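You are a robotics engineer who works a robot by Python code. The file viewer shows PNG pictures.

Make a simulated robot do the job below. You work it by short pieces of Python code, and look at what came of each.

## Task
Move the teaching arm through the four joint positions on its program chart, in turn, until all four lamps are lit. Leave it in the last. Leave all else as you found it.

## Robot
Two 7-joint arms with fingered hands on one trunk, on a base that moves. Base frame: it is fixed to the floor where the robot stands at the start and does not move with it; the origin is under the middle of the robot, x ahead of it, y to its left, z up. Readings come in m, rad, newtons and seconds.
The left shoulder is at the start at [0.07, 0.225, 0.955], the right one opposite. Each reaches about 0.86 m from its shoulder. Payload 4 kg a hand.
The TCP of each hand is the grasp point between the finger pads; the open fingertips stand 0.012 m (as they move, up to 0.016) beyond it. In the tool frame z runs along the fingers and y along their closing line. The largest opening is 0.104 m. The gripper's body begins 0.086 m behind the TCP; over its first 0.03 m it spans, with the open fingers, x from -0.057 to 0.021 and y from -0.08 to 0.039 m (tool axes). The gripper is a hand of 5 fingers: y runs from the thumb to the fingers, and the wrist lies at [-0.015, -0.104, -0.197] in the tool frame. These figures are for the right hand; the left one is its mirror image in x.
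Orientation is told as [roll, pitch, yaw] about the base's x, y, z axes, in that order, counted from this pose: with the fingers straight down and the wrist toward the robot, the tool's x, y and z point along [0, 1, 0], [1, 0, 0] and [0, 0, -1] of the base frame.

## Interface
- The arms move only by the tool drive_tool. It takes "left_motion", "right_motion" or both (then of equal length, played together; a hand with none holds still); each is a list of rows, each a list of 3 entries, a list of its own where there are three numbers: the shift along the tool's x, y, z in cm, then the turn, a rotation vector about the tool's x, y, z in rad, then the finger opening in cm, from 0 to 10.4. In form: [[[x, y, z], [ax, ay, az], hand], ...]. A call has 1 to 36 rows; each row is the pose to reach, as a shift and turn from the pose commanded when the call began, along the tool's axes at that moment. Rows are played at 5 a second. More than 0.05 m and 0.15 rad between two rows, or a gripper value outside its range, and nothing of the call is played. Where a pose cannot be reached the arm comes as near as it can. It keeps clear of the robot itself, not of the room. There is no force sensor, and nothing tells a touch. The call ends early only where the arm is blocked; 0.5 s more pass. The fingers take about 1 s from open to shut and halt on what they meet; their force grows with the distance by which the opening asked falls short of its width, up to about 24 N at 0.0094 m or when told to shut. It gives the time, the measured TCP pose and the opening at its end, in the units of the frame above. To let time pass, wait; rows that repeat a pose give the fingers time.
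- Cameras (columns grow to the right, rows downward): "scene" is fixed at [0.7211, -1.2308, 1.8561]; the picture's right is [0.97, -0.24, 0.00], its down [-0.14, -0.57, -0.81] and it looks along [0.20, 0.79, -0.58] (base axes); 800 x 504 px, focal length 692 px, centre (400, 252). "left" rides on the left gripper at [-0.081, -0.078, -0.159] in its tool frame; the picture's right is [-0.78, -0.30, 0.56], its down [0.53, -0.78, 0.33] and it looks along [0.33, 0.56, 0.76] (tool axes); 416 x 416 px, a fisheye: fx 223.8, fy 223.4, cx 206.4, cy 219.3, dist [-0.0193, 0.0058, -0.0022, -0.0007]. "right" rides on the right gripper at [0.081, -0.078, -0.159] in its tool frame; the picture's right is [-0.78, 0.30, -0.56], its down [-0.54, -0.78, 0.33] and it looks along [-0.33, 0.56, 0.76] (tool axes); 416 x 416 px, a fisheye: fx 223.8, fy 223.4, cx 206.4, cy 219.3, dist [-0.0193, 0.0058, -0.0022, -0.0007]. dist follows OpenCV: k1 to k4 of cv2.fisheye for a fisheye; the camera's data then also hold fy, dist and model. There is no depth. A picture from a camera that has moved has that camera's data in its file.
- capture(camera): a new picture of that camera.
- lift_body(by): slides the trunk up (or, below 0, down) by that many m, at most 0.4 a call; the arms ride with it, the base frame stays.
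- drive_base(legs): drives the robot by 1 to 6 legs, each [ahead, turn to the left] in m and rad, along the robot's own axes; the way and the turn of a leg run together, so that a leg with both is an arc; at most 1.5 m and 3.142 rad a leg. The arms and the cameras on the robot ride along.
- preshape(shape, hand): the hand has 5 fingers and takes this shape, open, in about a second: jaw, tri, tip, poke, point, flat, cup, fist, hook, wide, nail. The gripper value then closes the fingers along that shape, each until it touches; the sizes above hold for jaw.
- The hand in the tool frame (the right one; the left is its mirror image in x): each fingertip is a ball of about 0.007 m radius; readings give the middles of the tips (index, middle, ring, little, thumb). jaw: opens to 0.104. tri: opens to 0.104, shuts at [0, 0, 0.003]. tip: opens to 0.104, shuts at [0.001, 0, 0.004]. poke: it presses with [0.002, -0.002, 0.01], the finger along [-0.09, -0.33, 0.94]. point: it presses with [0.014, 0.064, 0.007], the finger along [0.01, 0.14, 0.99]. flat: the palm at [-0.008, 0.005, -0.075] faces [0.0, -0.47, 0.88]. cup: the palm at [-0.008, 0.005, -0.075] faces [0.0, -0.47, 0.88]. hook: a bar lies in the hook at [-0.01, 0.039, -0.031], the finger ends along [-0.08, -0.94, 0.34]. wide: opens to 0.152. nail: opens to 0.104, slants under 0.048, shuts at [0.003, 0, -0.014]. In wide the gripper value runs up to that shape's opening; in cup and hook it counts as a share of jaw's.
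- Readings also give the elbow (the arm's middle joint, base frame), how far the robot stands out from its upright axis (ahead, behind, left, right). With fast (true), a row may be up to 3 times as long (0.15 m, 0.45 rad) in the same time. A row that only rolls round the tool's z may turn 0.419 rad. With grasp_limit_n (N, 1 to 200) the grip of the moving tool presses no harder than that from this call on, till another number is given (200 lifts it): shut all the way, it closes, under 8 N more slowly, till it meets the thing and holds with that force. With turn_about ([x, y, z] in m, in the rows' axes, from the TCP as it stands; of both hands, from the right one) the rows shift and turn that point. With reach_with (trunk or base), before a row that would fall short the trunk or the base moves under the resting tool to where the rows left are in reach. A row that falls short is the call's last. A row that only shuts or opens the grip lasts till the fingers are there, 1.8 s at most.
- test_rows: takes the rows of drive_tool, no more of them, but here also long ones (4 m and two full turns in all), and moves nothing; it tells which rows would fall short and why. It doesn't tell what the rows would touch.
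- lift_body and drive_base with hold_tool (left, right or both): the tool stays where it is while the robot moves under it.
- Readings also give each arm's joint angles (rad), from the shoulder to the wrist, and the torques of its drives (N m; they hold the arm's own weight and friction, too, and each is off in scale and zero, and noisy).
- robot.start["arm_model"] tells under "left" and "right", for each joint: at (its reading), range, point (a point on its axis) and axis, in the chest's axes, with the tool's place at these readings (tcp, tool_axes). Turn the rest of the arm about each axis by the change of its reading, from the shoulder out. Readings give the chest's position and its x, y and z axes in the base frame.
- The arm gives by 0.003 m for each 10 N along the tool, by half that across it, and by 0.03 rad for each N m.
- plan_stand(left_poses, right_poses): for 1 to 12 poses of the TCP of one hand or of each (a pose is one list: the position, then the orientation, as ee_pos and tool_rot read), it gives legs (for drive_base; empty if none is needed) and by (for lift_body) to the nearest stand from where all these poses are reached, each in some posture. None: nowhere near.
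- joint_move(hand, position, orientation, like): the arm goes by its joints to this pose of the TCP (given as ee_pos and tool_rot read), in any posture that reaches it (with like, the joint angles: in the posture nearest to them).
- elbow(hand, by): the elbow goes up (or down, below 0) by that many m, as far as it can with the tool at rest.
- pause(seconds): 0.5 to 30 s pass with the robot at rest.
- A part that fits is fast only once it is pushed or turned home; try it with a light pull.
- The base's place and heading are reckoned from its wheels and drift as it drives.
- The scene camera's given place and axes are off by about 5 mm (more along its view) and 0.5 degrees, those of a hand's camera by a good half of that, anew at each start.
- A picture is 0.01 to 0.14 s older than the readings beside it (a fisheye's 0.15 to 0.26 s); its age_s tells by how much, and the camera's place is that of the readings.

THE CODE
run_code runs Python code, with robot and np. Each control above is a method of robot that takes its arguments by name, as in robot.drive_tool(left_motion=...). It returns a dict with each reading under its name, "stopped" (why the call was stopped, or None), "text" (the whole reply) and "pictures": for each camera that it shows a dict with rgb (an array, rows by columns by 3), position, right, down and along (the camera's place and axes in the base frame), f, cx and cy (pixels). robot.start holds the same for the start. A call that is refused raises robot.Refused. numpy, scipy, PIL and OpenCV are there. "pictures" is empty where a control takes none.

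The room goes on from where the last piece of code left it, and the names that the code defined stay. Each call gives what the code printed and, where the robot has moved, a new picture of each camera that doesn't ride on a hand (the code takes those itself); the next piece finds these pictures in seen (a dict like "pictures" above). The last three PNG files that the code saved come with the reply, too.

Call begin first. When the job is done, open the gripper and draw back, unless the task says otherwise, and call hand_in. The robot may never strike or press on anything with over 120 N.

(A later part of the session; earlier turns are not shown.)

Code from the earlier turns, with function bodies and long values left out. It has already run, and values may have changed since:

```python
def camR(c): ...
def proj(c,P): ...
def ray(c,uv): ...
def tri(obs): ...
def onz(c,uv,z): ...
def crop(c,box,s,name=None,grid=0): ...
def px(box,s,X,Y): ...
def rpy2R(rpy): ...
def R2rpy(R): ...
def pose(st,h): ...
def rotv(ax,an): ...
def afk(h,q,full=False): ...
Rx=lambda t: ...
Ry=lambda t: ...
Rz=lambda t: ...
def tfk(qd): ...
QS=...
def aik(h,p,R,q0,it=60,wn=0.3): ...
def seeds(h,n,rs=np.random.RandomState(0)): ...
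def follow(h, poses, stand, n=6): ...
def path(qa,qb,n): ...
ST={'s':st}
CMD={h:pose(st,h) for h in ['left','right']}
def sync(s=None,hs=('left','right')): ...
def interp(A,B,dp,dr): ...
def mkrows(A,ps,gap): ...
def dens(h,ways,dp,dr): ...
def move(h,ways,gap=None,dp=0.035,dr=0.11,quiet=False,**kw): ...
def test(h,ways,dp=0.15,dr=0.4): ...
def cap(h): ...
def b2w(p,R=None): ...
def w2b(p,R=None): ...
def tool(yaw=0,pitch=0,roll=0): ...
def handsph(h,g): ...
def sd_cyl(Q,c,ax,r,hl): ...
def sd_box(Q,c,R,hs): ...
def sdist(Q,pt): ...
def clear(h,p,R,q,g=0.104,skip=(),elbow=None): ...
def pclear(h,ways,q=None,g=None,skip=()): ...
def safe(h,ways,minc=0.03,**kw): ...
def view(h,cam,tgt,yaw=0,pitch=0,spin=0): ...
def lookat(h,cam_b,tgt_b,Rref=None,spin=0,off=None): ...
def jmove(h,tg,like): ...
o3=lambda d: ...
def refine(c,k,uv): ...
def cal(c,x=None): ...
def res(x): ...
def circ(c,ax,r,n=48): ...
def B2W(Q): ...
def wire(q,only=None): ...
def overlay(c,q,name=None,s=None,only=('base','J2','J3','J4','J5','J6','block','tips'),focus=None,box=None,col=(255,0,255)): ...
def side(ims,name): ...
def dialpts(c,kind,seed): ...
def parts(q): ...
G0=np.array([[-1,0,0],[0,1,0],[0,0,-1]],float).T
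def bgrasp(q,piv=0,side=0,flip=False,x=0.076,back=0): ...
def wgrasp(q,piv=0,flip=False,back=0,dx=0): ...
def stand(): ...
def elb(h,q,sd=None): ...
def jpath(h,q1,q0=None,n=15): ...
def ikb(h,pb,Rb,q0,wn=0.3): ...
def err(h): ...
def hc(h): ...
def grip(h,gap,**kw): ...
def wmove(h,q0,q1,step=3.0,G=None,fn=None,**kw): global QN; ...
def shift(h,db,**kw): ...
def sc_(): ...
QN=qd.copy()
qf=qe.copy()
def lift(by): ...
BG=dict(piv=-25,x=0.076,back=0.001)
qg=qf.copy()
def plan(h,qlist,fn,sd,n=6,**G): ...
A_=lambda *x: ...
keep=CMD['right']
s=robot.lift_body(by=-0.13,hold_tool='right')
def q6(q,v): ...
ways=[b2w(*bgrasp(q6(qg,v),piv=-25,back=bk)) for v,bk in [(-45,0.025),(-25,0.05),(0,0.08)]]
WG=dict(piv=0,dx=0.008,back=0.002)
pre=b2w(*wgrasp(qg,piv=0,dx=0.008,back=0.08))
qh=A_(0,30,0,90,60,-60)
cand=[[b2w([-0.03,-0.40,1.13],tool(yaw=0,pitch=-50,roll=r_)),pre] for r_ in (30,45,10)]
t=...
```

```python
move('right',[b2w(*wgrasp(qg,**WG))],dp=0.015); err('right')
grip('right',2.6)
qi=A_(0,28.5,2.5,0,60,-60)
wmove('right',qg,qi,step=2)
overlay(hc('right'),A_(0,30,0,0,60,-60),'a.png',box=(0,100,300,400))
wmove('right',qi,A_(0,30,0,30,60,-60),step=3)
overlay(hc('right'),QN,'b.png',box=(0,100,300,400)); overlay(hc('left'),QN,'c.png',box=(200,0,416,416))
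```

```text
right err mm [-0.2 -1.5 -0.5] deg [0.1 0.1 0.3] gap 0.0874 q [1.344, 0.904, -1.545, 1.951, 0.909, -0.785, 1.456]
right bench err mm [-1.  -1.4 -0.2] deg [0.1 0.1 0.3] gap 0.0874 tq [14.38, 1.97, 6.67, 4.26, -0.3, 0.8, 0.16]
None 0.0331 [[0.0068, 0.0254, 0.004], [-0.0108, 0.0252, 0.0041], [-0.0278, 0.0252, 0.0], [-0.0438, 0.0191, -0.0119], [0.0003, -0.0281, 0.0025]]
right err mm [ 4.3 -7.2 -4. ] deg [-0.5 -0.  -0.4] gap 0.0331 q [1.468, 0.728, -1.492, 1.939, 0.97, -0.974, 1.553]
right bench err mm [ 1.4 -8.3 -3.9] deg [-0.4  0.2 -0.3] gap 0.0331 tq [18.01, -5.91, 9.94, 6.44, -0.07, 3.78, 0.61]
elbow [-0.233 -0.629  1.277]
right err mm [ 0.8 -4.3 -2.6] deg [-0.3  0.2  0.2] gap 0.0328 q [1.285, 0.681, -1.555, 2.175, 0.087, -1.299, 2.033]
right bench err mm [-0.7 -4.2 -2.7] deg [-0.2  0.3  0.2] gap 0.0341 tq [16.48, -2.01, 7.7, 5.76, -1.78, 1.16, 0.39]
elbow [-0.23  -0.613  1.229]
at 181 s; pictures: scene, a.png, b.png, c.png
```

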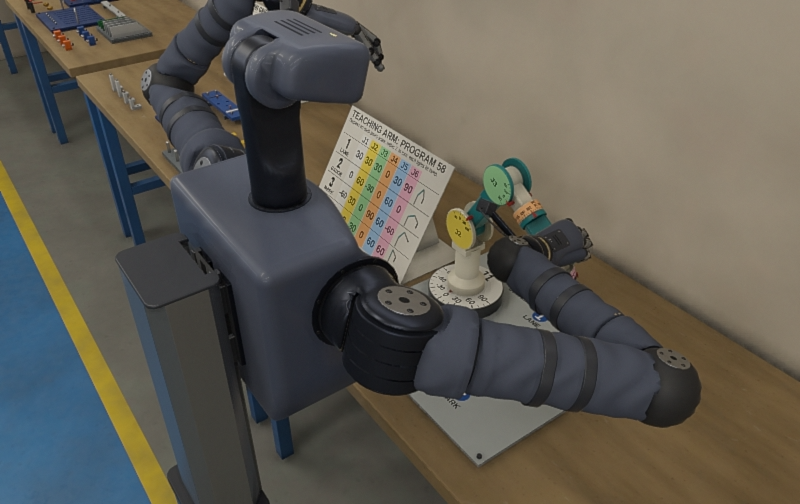

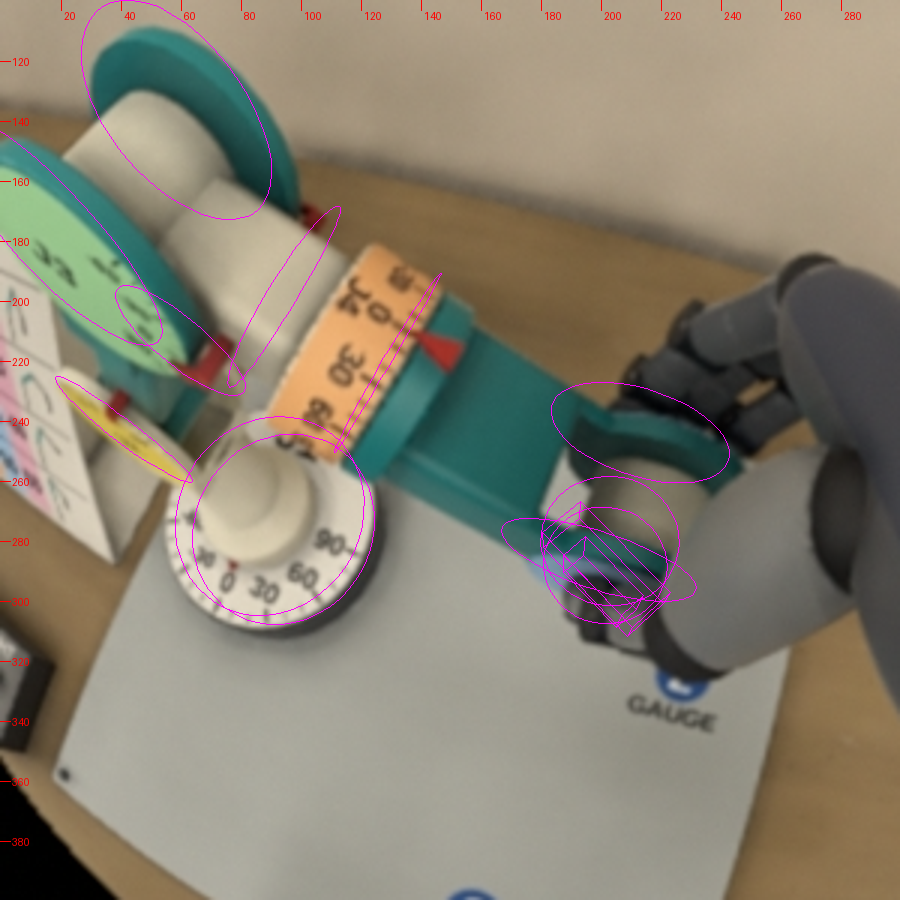

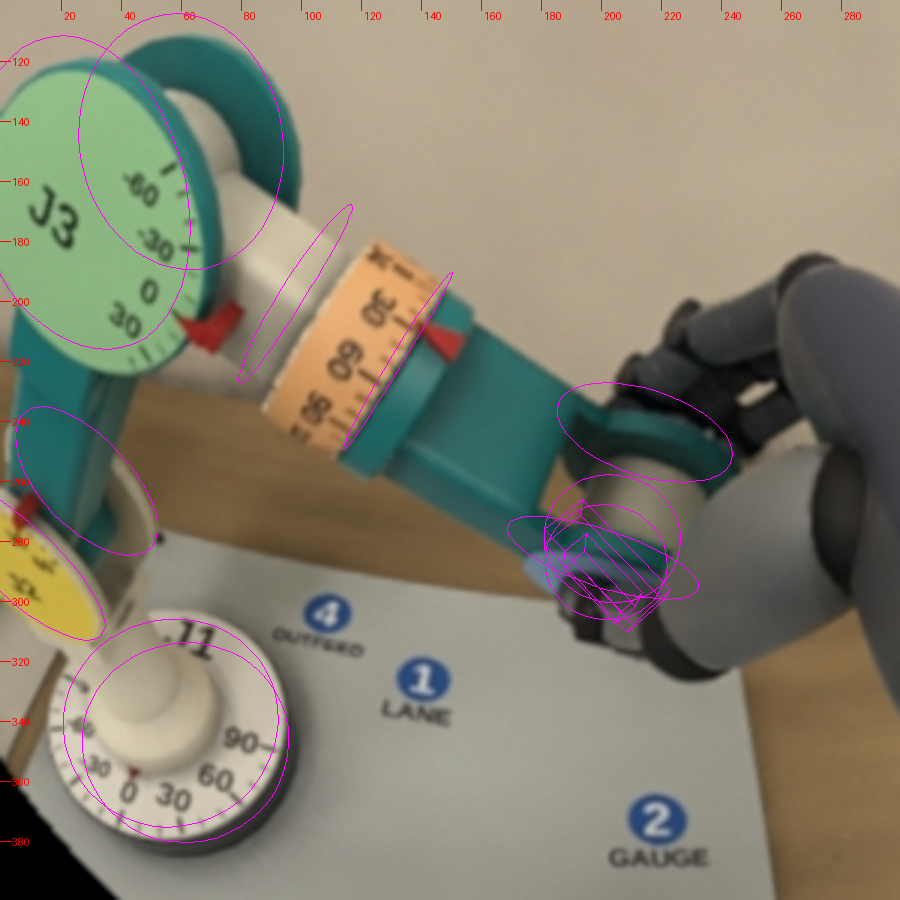

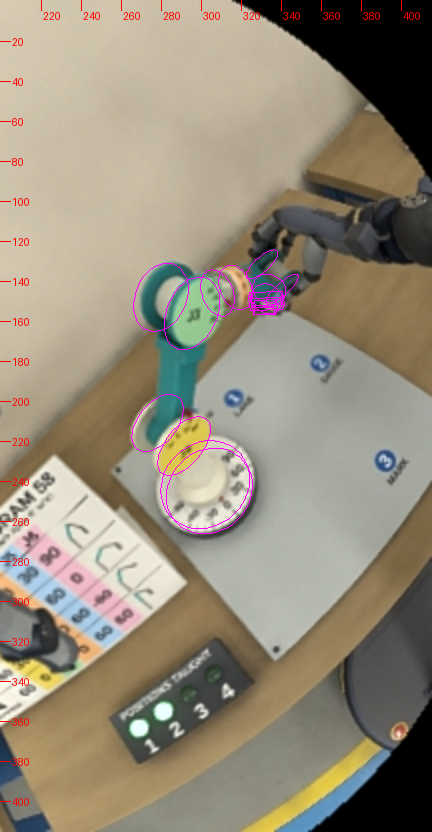

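```python
wmove('right',QN,A_(0,25.3,6.5,30,60,-60),step=1.5)
wmove('right',QN,A_(0,29,1.5,30,60,-60),step=1.5)
overlay(hc('right'),A_(0,30,0,30,60,-60),'a.png',box=(0,100,300,400))
wmove('right',QN,A_(0,29,1.5,60,60,-60),step=3.5)
wmove('right',QN,A_(0,29,1.5,90.5,60,-60),step=3.5)
QN=qh.copy()
overlay(hc('right'),QN,'b.png',box=(0,100,300,400)); overlay(hc('left'),QN,'c.png',box=(200,0,416,416))
```

```text
right err mm [ 5.1 -8.9 -2.9] deg [-0.3  0.5 -0.6] gap 0.0337 q [1.271, 0.644, -1.538, 2.162, 0.082, -1.323, 2.056]
right bench err mm [ 1.4 -9.8 -2.8] deg [-0.1  0.6 -0.5] gap 0.0341 tq [16.3, -5.62, 7.85, 7.99, -2.1, 3.14, 0.6]
elbow [-0.225 -0.602  1.222]
right err mm [ 0.   0.3 -1.8] deg [-0.1  0.4  0.5] gap 0.0342 q [1.271, 0.672, -1.539, 2.173, 0.079, -1.293, 2.035]
right bench err mm [-0.4  0.4 -1.7] deg [0.1 0.4 0.5] gap 0.0342 tq [14.42, 1.54, 7.0, 4.69, -1.47, -0.47, 0.27]
elbow [-0.23  -0.61   1.228]
right err mm [-0.8  0.2 -0.5] deg [0.2 0.3 0.2] gap 0.0338 q [1.112, 0.473, -1.707, 2.061, -0.614, -1.709, 2.197]
right bench err mm [-0.7  0.4 -0.4] deg [0.2 0.2 0.3] gap 0.0338 tq [15.17, 1.82, 6.17, 4.88, -1.52, -0.74, 0.08]
elbow [-0.222 -0.556  1.168]
right err mm [-1.9  0.3 -1. ] deg [0.2 0.3 0.4] gap 0.0338 q [0.848, 0.262, -1.613, 1.648, -1.25, -1.869, 2.213]
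right bench err mm [-1.7  1.  -1. ] deg [0.3 0.1 0.5] gap 0.0338 tq [14.39, -0.06, 5.47, 6.35, -1.04, -0.44, 0.1]
elbow [-0.248 -0.483  1.087]
at 190 s; pictures: scene, a.png, b.png, c.png
```

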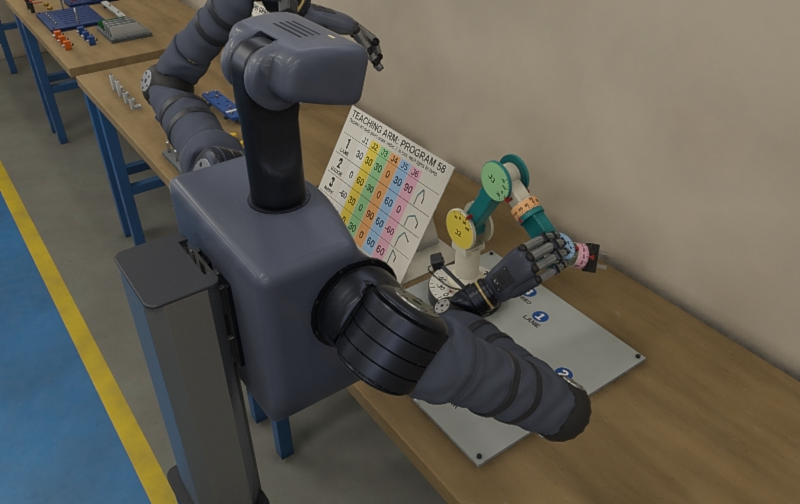

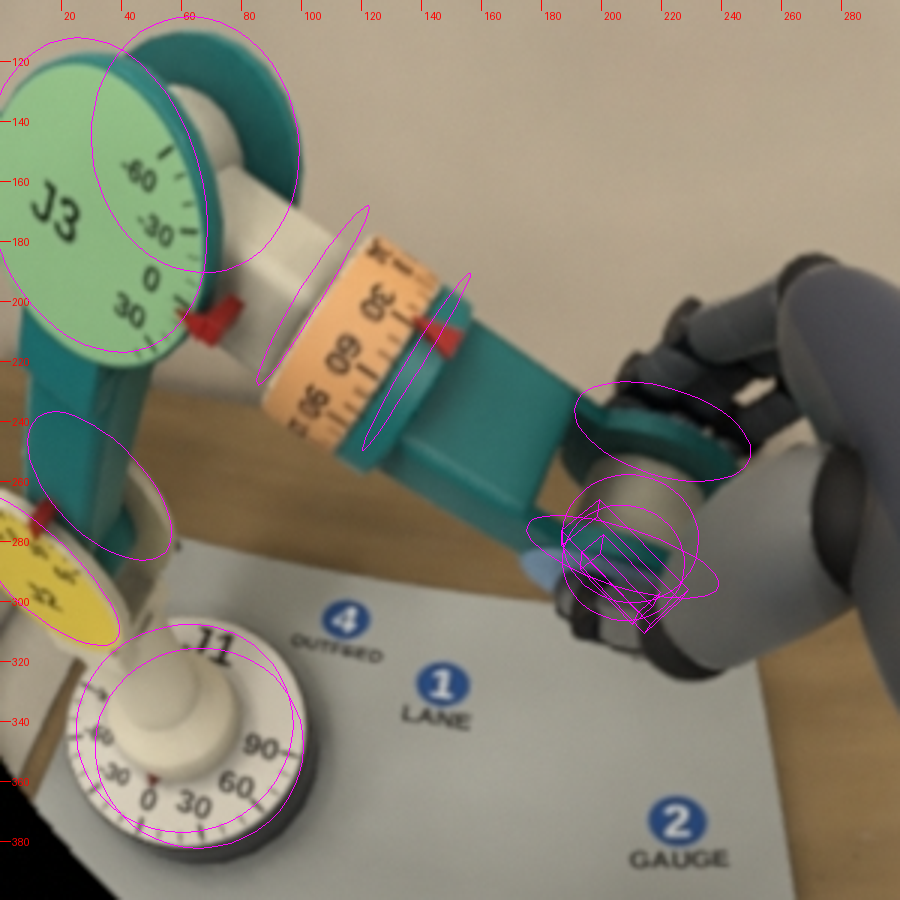

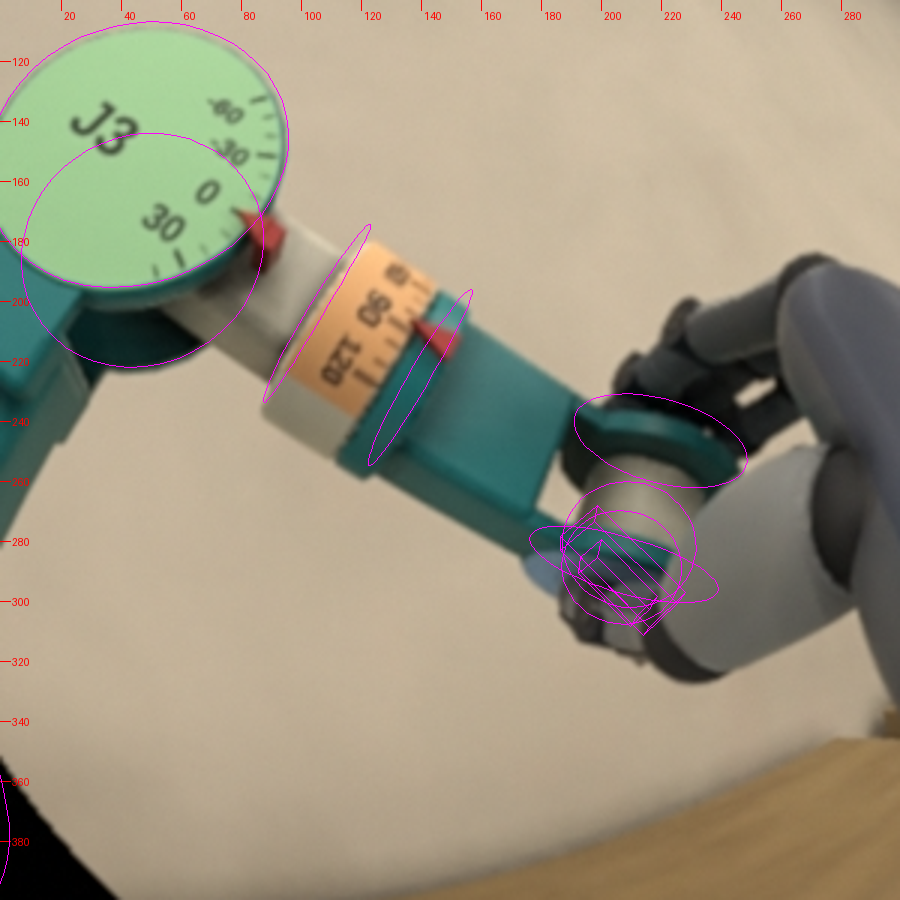

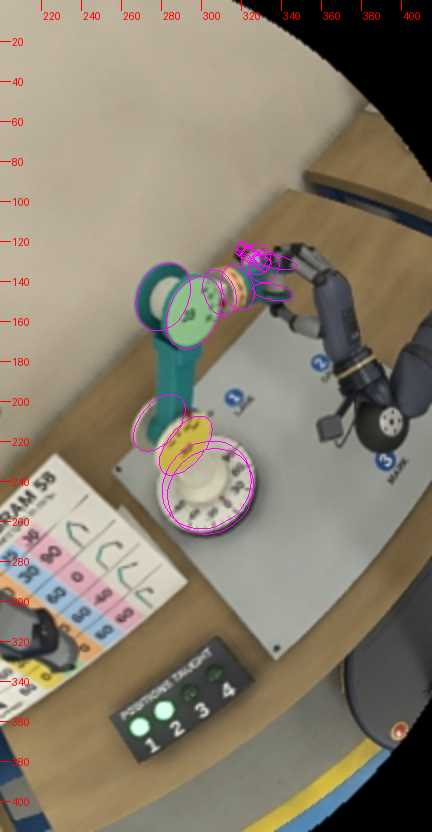

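```python
grip('right',8.5)
def q4(q,v): q=q.copy(); q[3]=v; return q
ways=[b2w(*wgrasp(q4(qh,v),piv=0,dx=0.008,back=bk)) for v,bk in [(90,0.06),(70,0.08),(45,0.09),(20,0.1)]]
RW=lookat('right',[-0.17,-0.52,1.42],[-0.1,-0.08,1.05],Rref=b2w([0,0,0],tool(yaw=35))[1]); print(w2b(RW[0]),np.degrees(R2rpy(w2b(*RW)[1])))
print(safe('right',ways+[RW],minc=0.012))
def egrasp(q,piv=-30,back=0.012,dx=-0.008):
    F=tfk(q); R=F[2][1]@Ry(np.radians(piv))@G0
    return F[3][0]-back*R[:,2]+dx*R[:,0],R
EG=dict(piv=-25,back=0.012,dx=-0.008)
pre=b2w(*egrasp(qh,piv=-25,back=0.10))
print(pclear('left',[pre]),clear('left',*egrasp(qh,**EG),qh,0.09),clear('left',*egrasp(qh,**EG),qh,0.05,skip=('J3',)))
test('left',[pre]+[b2w(*egrasp(q,**EG)) for q in path(qh,QS[3],4)+path(QS[3],A_(60,30,0,90,60,-60),7)[1:]+[QS[4]]])
overlay(hc('right'),QN,'a.png',box=(0,0,416,416)); overlay(sc_(),QN,'b.png')
```

```text
None 0.0854 [[0.0059, 0.049, 0.0042], [-0.0108, 0.0484, 0.0035], [-0.0271, 0.0502, 0.0004], [-0.0418, 0.0465, -0.0141], [0.0002, -0.0512, 0.0033]]
[-0.11241057 -0.45193749  1.24618032] [23.97448216 -2.90608013 56.42418981]
right err mm [-0.3 -2.4  0.6] deg [ 0.2 -0.1  0. ] gap 0.0855 q [1.049, 1.033, -0.485, 1.733, 2.004, -1.662, -0.124]
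True
(0.0581, 'J3', 0) (0.019, 'J3', 21) (0.0045, 'upper', 10)
15 every row is in reach
left fingertips at the last pose, as now bent (base frame): [[1.172, -0.013, 1.247], [1.157, -0.01, 1.239], [1.14, -0.007, 1.235], [1.118, -0.006, 1.246], [1.148, -0.128, 1.245]]
at 198 s; pictures: scene, a.png, b.png
```

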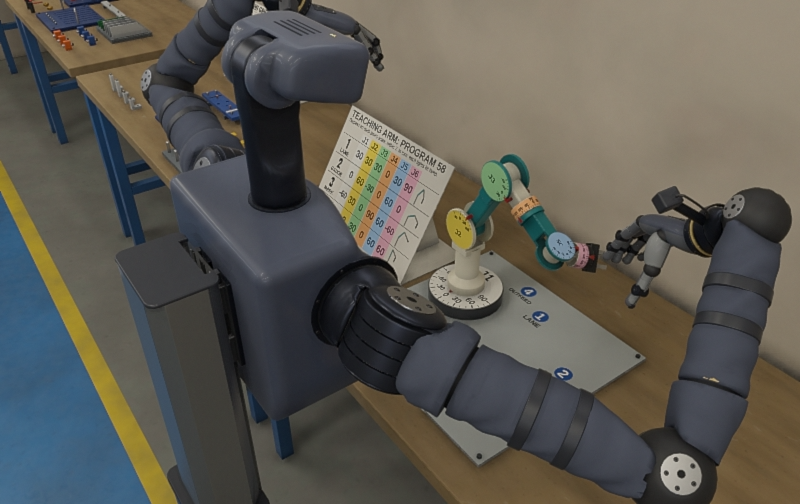

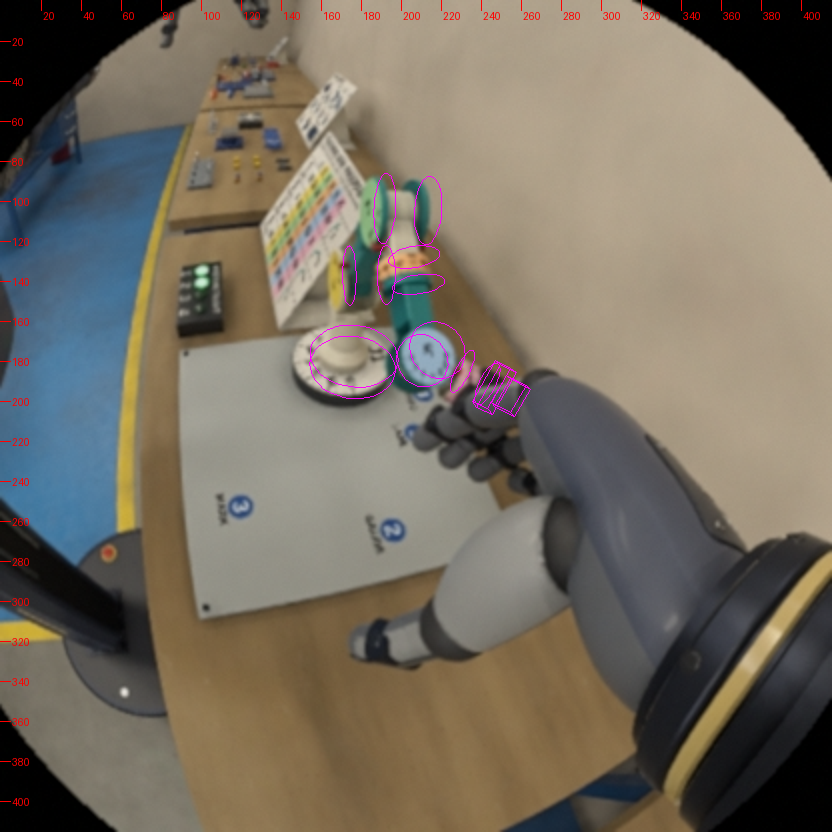

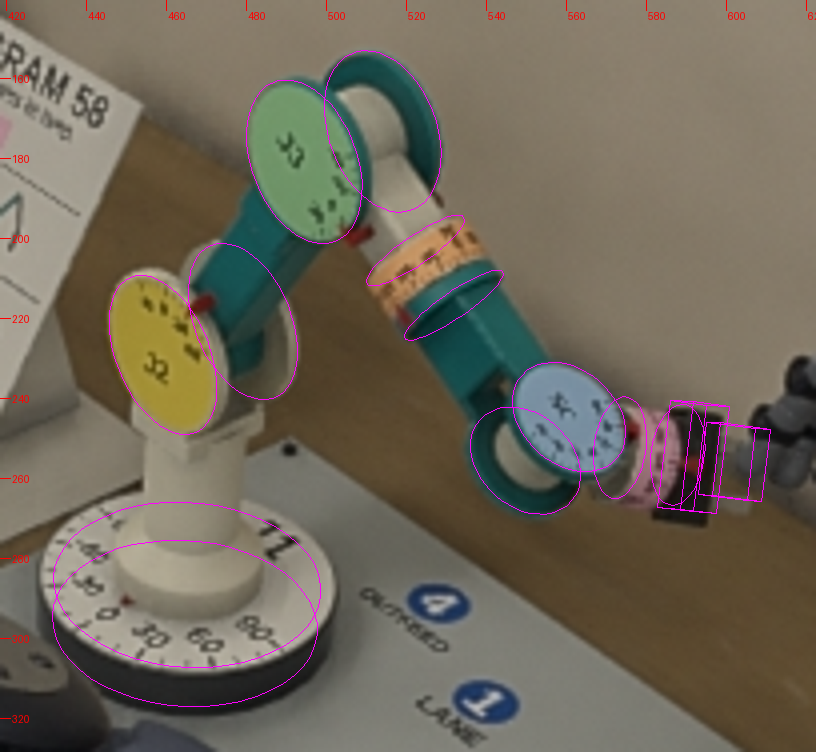

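```python
print(safe('left',[pre],gap=9.0,minc=0.02)); err('left')
overlay(hc('left'),QN,'a.png',box=(100,80,416,400))
move('left',[b2w(*egrasp(qh,**EG))],dp=0.015); err('left')
grip('left',3.4)
overlay(hc('left'),QN,'b.png',box=(100,80,416,400))
wmove('left',qh,A_(-20,30,0,90,60,-60),step=2,G=EG,fn=egrasp)
overlay(sc_(),QN,'c.png')
```

```text
left err mm [-0.2 -0.5  1.6] deg [ 0.1 -0.1 -0.1] gap 0.0901 q [2.241, 0.476, -1.826, 1.679, 1.538, -1.391, 1.15]
True
left bench err mm [ 0.5 -0.7  1.7] deg [ 0.  -0.1 -0.2] gap 0.0901 tq [15.44, 0.94, 5.51, -3.64, -0.69, 0.06, 0.03]
left err mm [-0.4 -0.2  1.3] deg [ 0.1 -0.  -0.2] gap 0.0901 q [2.147, 0.517, -1.929, 1.826, 1.384, -1.276, 1.302]
left bench err mm [-0.8 -0.   1.5] deg [ 0.  -0.1 -0.2] gap 0.0901 tq [15.19, 0.7, 5.69, -3.09, -0.66, 0.02, 0.01]
None 0.0415 [[-0.0058, 0.0293, 0.0047], [0.0103, 0.0301, 0.0049], [0.0276, 0.03, 0.0003], [0.042, 0.0269, -0.012], [0.0003, -0.0305, 0.0026]]
left err mm [0.8 0.2 0.8] deg [-0.3 -0.3 -0.2] gap 0.0422 q [2.143, 0.682, -1.888, 1.979, 1.408, -1.121, 0.991]
left bench err mm [ 0.9 -0.3  0.8] deg [-0.3 -0.1 -0.2] gap 0.0423 tq [13.49, -1.14, 5.77, -1.73, 0.14, 0.08, 0.06]
elbow [-0.263  0.222  1.442]
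at 208 s; pictures: scene, a.png, b.png, c.png
```

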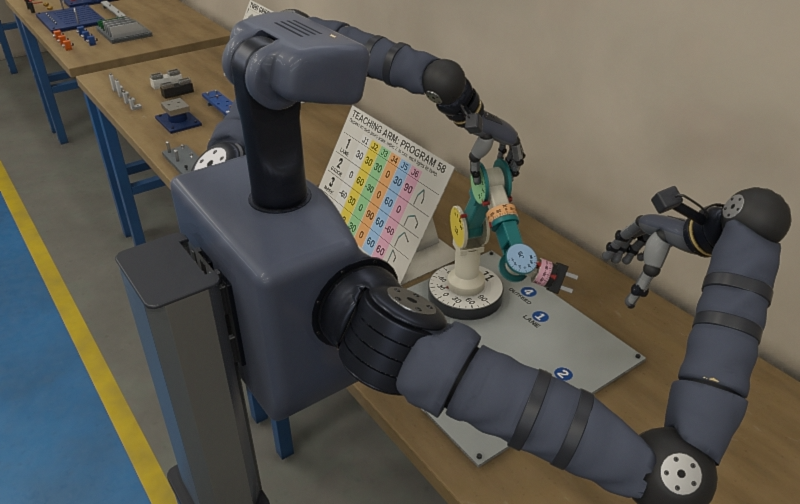

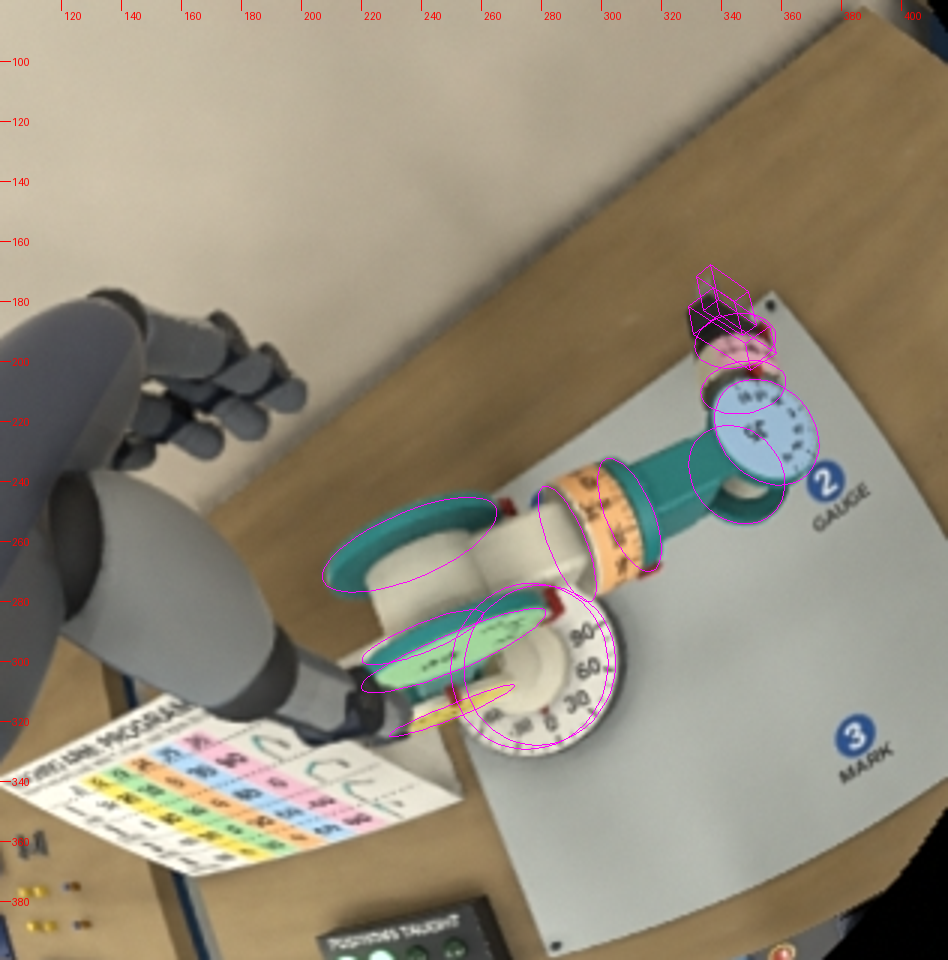

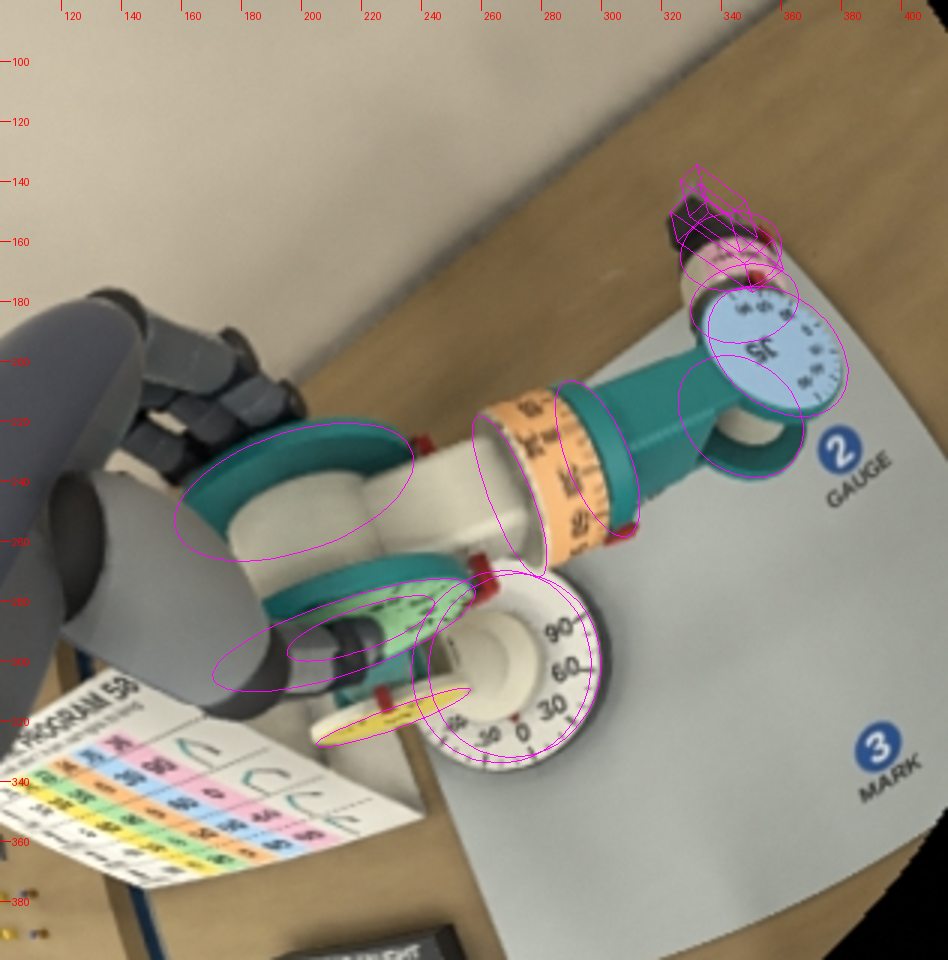

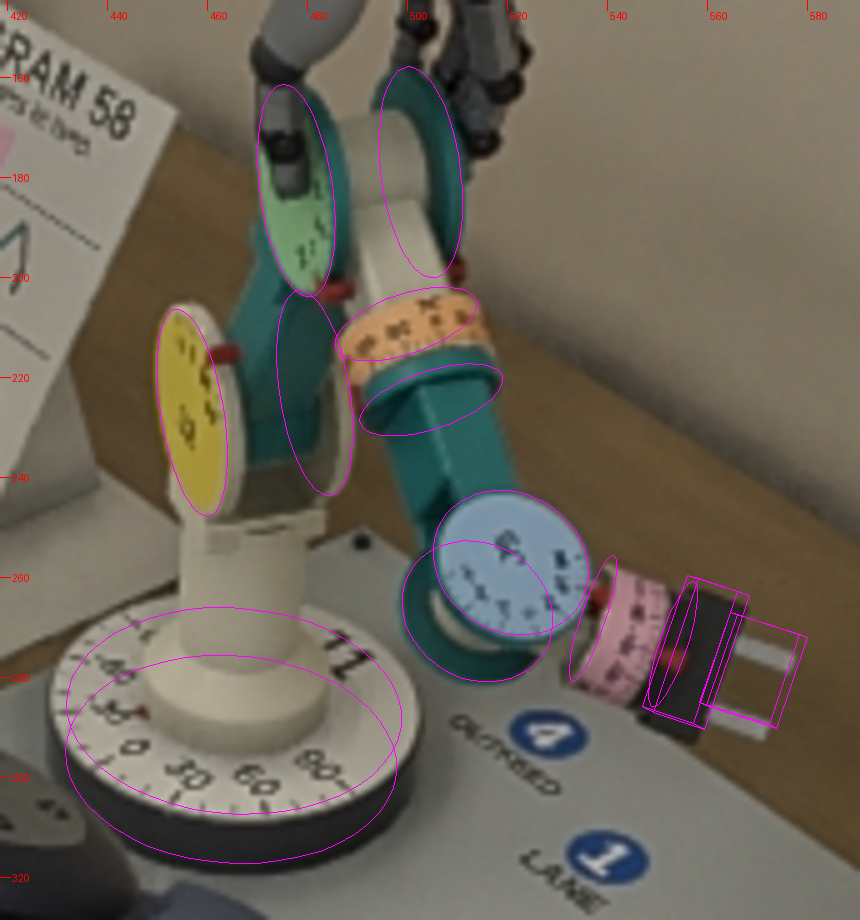

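```python
wmove('left',QN,A_(-60.5,30,0,90,60,-60),step=2.5,G=EG,fn=egrasp); QN=QS[3].copy()
robot.pause(seconds=1)
overlay(hc('right'),QN,'a.png',box=(60,60,300,260)); overlay(hc('left'),QN,'b.png',box=(100,80,416,416)); overlay(sc_(),QN,'c.png')
```

```text
left err mm [ 1.  -2.1  1.4] deg [-0.  -0.1 -0.1] gap 0.042 q [2.044, 0.995, -1.763, 2.044, 1.822, -0.991, -0.037]
left bench err mm [ 0.1 -2.3  1.5] deg [ 0.1 -0.1 -0.1] gap 0.042 tq [11.98, -1.11, 5.79, -1.19, 0.24, 0.12, -0.01]
elbow [-0.313  0.296  1.39 ]
at 213 s; pictures: scene, a.png, b.png, c.png
```

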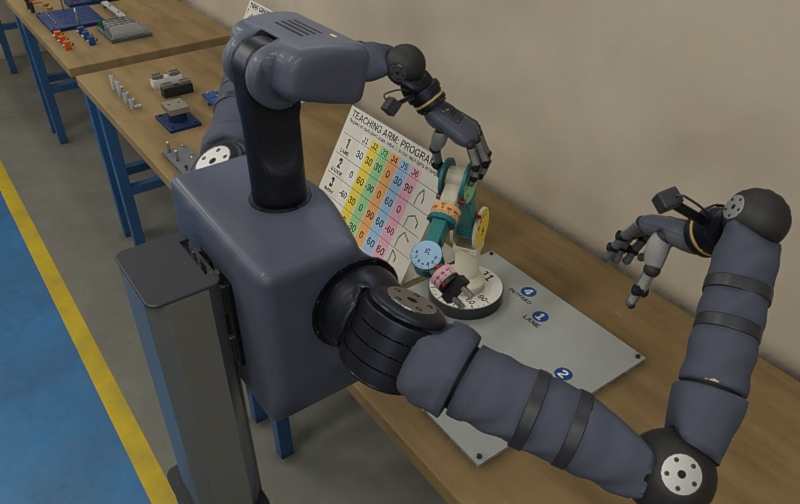

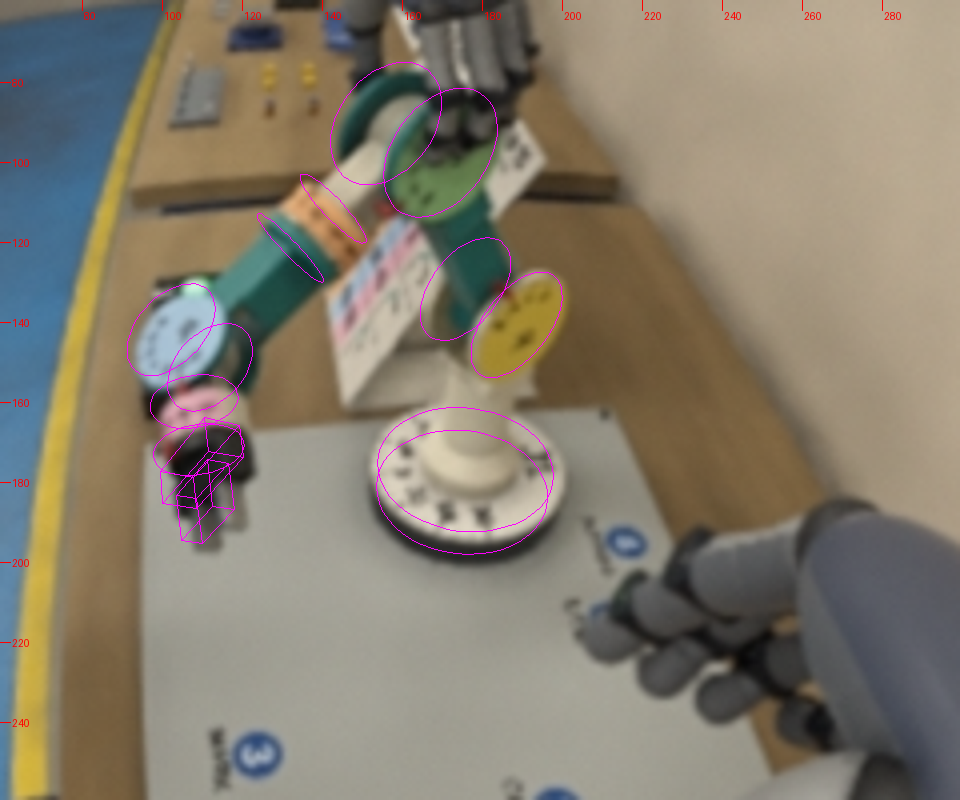

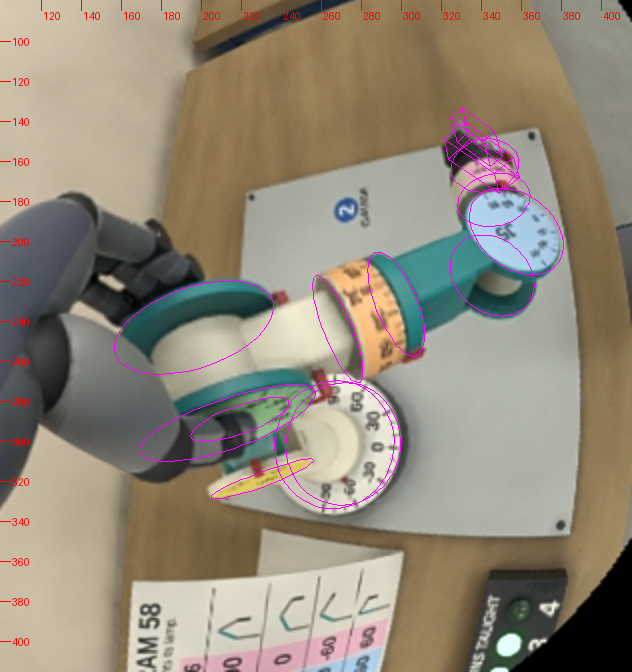

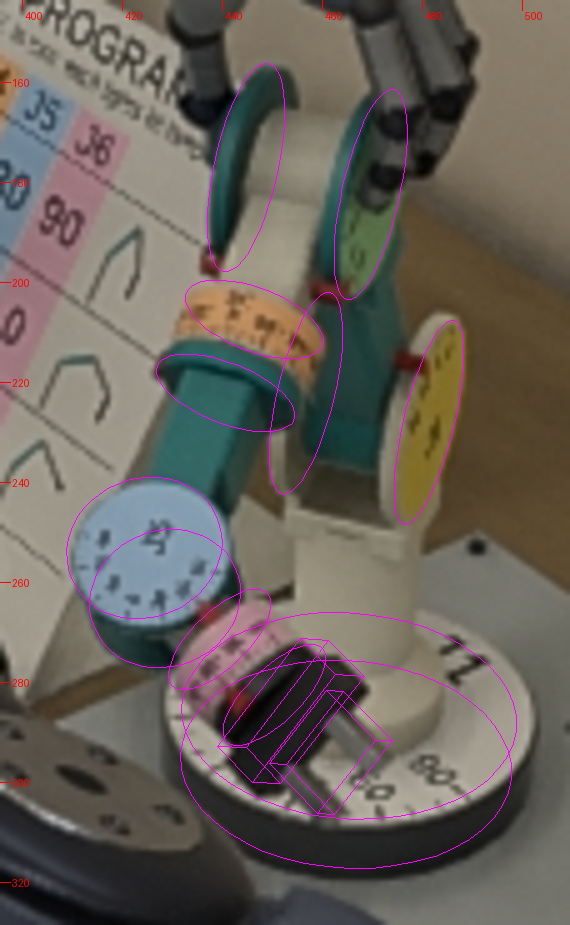

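```python
c=hc('left'); crop(c,(316,336,416,416),6,'a.png')
def body(h,J,sd):
    # clearance of wrist, camera and elbow to the chest box
    out=9
    for q in J:
        p,R,pp,ax=afk(h,q,True); sg=1 if h=='right' else -1
        Q=np.array([pp[5],p+R@np.array([sg*0.085,-0.082,-0.168]),pp[3],(pp[3]+pp[5])/2])
        out=min(out,(sd_box(Q,np.array([0.04,0,-0.09]),np.eye(3),np.array([0.11,0.15,0.19]))-0.05).min())
    return round(float(out),3)
def plan2(h,qq,fn,sd,n=6,**G):
    G2=dict(G); G2['back']=0.06
    ps=[fn(qq[0],**G2)]+[fn(q,**G) for q in qq]+[fn(qq[-1],**G2)]
    cl=min([clear(h,*p,q,0.05,skip=('block','tips','J6')) for p,q in zip(ps[1:],qq)],key=lambda t:t[0])
    if cl[0]<0.008: return None
    b=follow(h,ps,sd,n)
    if b is None: return None
    return round(float(b[0]),2),cl,body(h,b[1],sd),b[1][0].round(1).tolist(),b[1][-1].round(1).tolist()
for j1 in [-60,-40]:
  qq=[A_(j1,30,0,90,60,v) for v in np.linspace(-60,60,7)]
  for side_ in [0,180]:
    for piv in [30,60,90]:
      for flip in [False,True]:
        r_=plan2('right',qq,bgrasp,stand(),n=5,piv=piv,side=side_,flip=flip)
        if r_: print(j1,side_,piv,flip,r_)
```

```text
-60 0 60 False (0.09, (0.0197, 'tips', 22), -0.027, [-0.1, 0.9, -0.8, 2.2, 0.8, 0.7, 0.3], [0.5, 0.4, -1.0, 1.2, -0.3, 1.9, -0.6])
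-60 0 90 False (0.42, (0.0153, 'tips', 22), 0.053, [0.7, 0.8, -1.7, 1.8, 0.8, 1.3, 0.8], [0.8, 0.7, -1.2, 1.6, -0.3, 1.6, -0.3])
-60 0 90 True (0.18, (0.0153, 'tips', 22), 0.072, [0.3, 0.7, -0.5, 2.0, 2.0, -1.5, 2.5], [0.3, 1.1, -1.2, 2.2, 1.0, 0.5, 1.5])
-60 180 60 False (0.05, (0.0197, 'tips', 22), 0.08, [0.6, 0.5, -0.7, 1.4, 2.2, -1.8, 2.0], [0.1, 1.1, -0.6, 2.5, 0.8, -0.4, 1.6])
-60 180 60 True (0.24, (0.0108, 'table', 38), 0.113, [0.3, 0.3, -0.8, 1.2, 0.1, 1.6, 1.7], [0.9, 0.8, -1.0, 1.8, -0.7, 1.5, 0.3])
-60 180 90 False (0.18, (0.0153, 'tips', 22), 0.072, [0.4, 0.8, -0.6, 2.0, -1.0, 1.3, -0.7], [0.3, 1.1, -1.2, 2.2, -2.2, -0.5, -1.7])
-40 0 60 True (0.17, (0.0173, 'tips', 22), 0.043, [0.6, 0.8, -0.5, 1.8, -1.2, 1.6, -0.4], [0.0, 0.0, 0.1, 1.4, -1.0, 1.4, -2.8])
-40 0 90 True (0.21, (0.0153, 'tips', 22), 0.147, [1.0, 0.7, -1.2, 1.2, 2.4, -1.8, 2.0], [0.1, 0.4, -0.1, 1.6, 2.1, -1.2, 0.3])
-40 180 90 False (0.13, (0.0153, 'tips', 22), 0.137, [0.9, 0.6, -1.0, 1.2, -0.9, 1.9, -1.1], [0.1, 0.3, -0.1, 1.6, -1.1, 1.2, -2.8])
at 213 s; pictures: a.png
```

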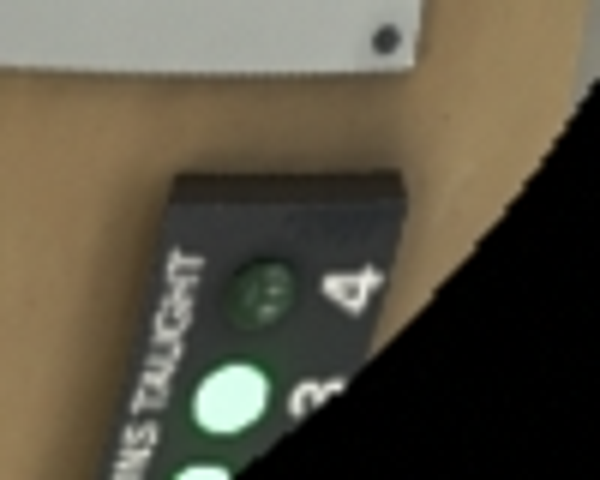

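```python
qj=A_(-59.4,30,0,88.5,59,-60); QN=qj.copy()
def fgrasp(q,flip=True,back=0.0,x=0.0765):
    p,R=bgrasp(q,piv=90,flip=flip,x=x+0.003,back=back)
    return p+0.0025*R[:,0],R
for flip in [True,False]:
    vs=[60,30,0,-30,-60] if flip else [-60]
    ways=[b2w(*fgrasp(q6(qj,v),flip=flip,back=0.10)) for v in vs]
    if not flip: ways=[b2w(*fgrasp(q6(qj,60),flip=True,back=0.10))]+ways
    print(flip,pclear('right',ways))
    t=test('right',ways+[b2w(*fgrasp(q6(qj,v),flip=flip)) for v in np.linspace(-60,60,7)]+[b2w(*fgrasp(q6(qj,60),flip=flip,back=0.08))])
```

```text
True (0.0669, 'tips', 5)
21 every row is in reach
right fingertips at the last pose, as now bent (base frame): [[1.118, -0.372, 1.083], [1.116, -0.368, 1.067], [1.115, -0.368, 1.05], [1.115, -0.378, 1.032], [1.028, -0.416, 1.084]]
False (0.0205, 'table', 38)
16 every row is in reach
right fingertips at the last pose, as now bent (base frame): [[1.028, -0.412, 1.074], [1.03, -0.416, 1.09], [1.034, -0.423, 1.104], [1.046, -0.437, 1.115], [1.118, -0.37, 1.072]]
at 213 s; pictures: scene
```

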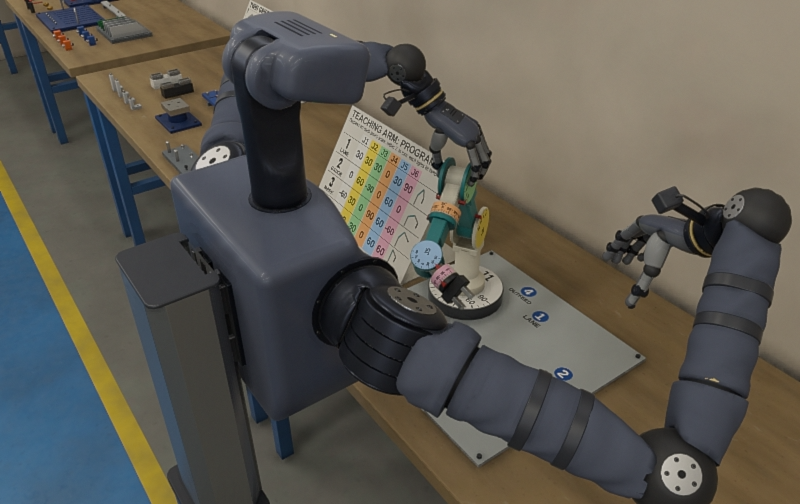

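```python
for v in [60,0,-60]:
    if not safe('right',[b2w(*fgrasp(q6(qj,v+30),back=0.10))]*(v<60)+[b2w(*fgrasp(q6(qj,v),back=0.10))],minc=0.03): break
    print(w2b(ST['s']['right_elbow']))
move('right',[b2w(*fgrasp(qj,back=0.06))],dp=0.02); err('right')
overlay(hc('right'),QN,'a.png',focus=['J5','tips']); overlay(hc('left'),QN,'b.png',focus=['J5','tips']); overlay(sc_(),QN,'c.png',focus=['J5','tips'])
```

```text
right err mm [-1.5 -1.2  0.6] deg [0.4 0.1 0.2] gap 0.0855 q [-0.368, 0.62, -0.204, 2.068, 2.454, -0.588, -0.136]
[-0.56979637 -0.61091311  1.0439    ]
right err mm [-0.2 -0.8 -0.1] deg [-0.2 -0.2 -0. ] gap 0.0855 q [0.288, 1.225, -0.862, 2.164, 2.321, -0.482, 1.199]
[-0.44257295 -0.72647837  1.1879    ]
right err mm [-0.3 -0.5 -0.4] deg [-0.   0.2  0.3] gap 0.0855 q [0.712, 1.045, -1.108, 1.847, 2.457, -1.22, 2.066]
[-0.3650149  -0.69702929  1.1704    ]
right err mm [-1.1 -1.3 -0.7] deg [0.  0.  0.3] gap 0.0855 q [0.74, 0.981, -1.122, 1.902, 2.41, -1.136, 2.159]
right bench err mm [-1.5 -0.7 -0.7] deg [0.  0.  0.3] gap 0.0855 tq [10.74, 4.61, 5.02, 6.52, 1.04, 0.09, 0.23]
at 224 s; pictures: scene, a.png, b.png, c.png
```

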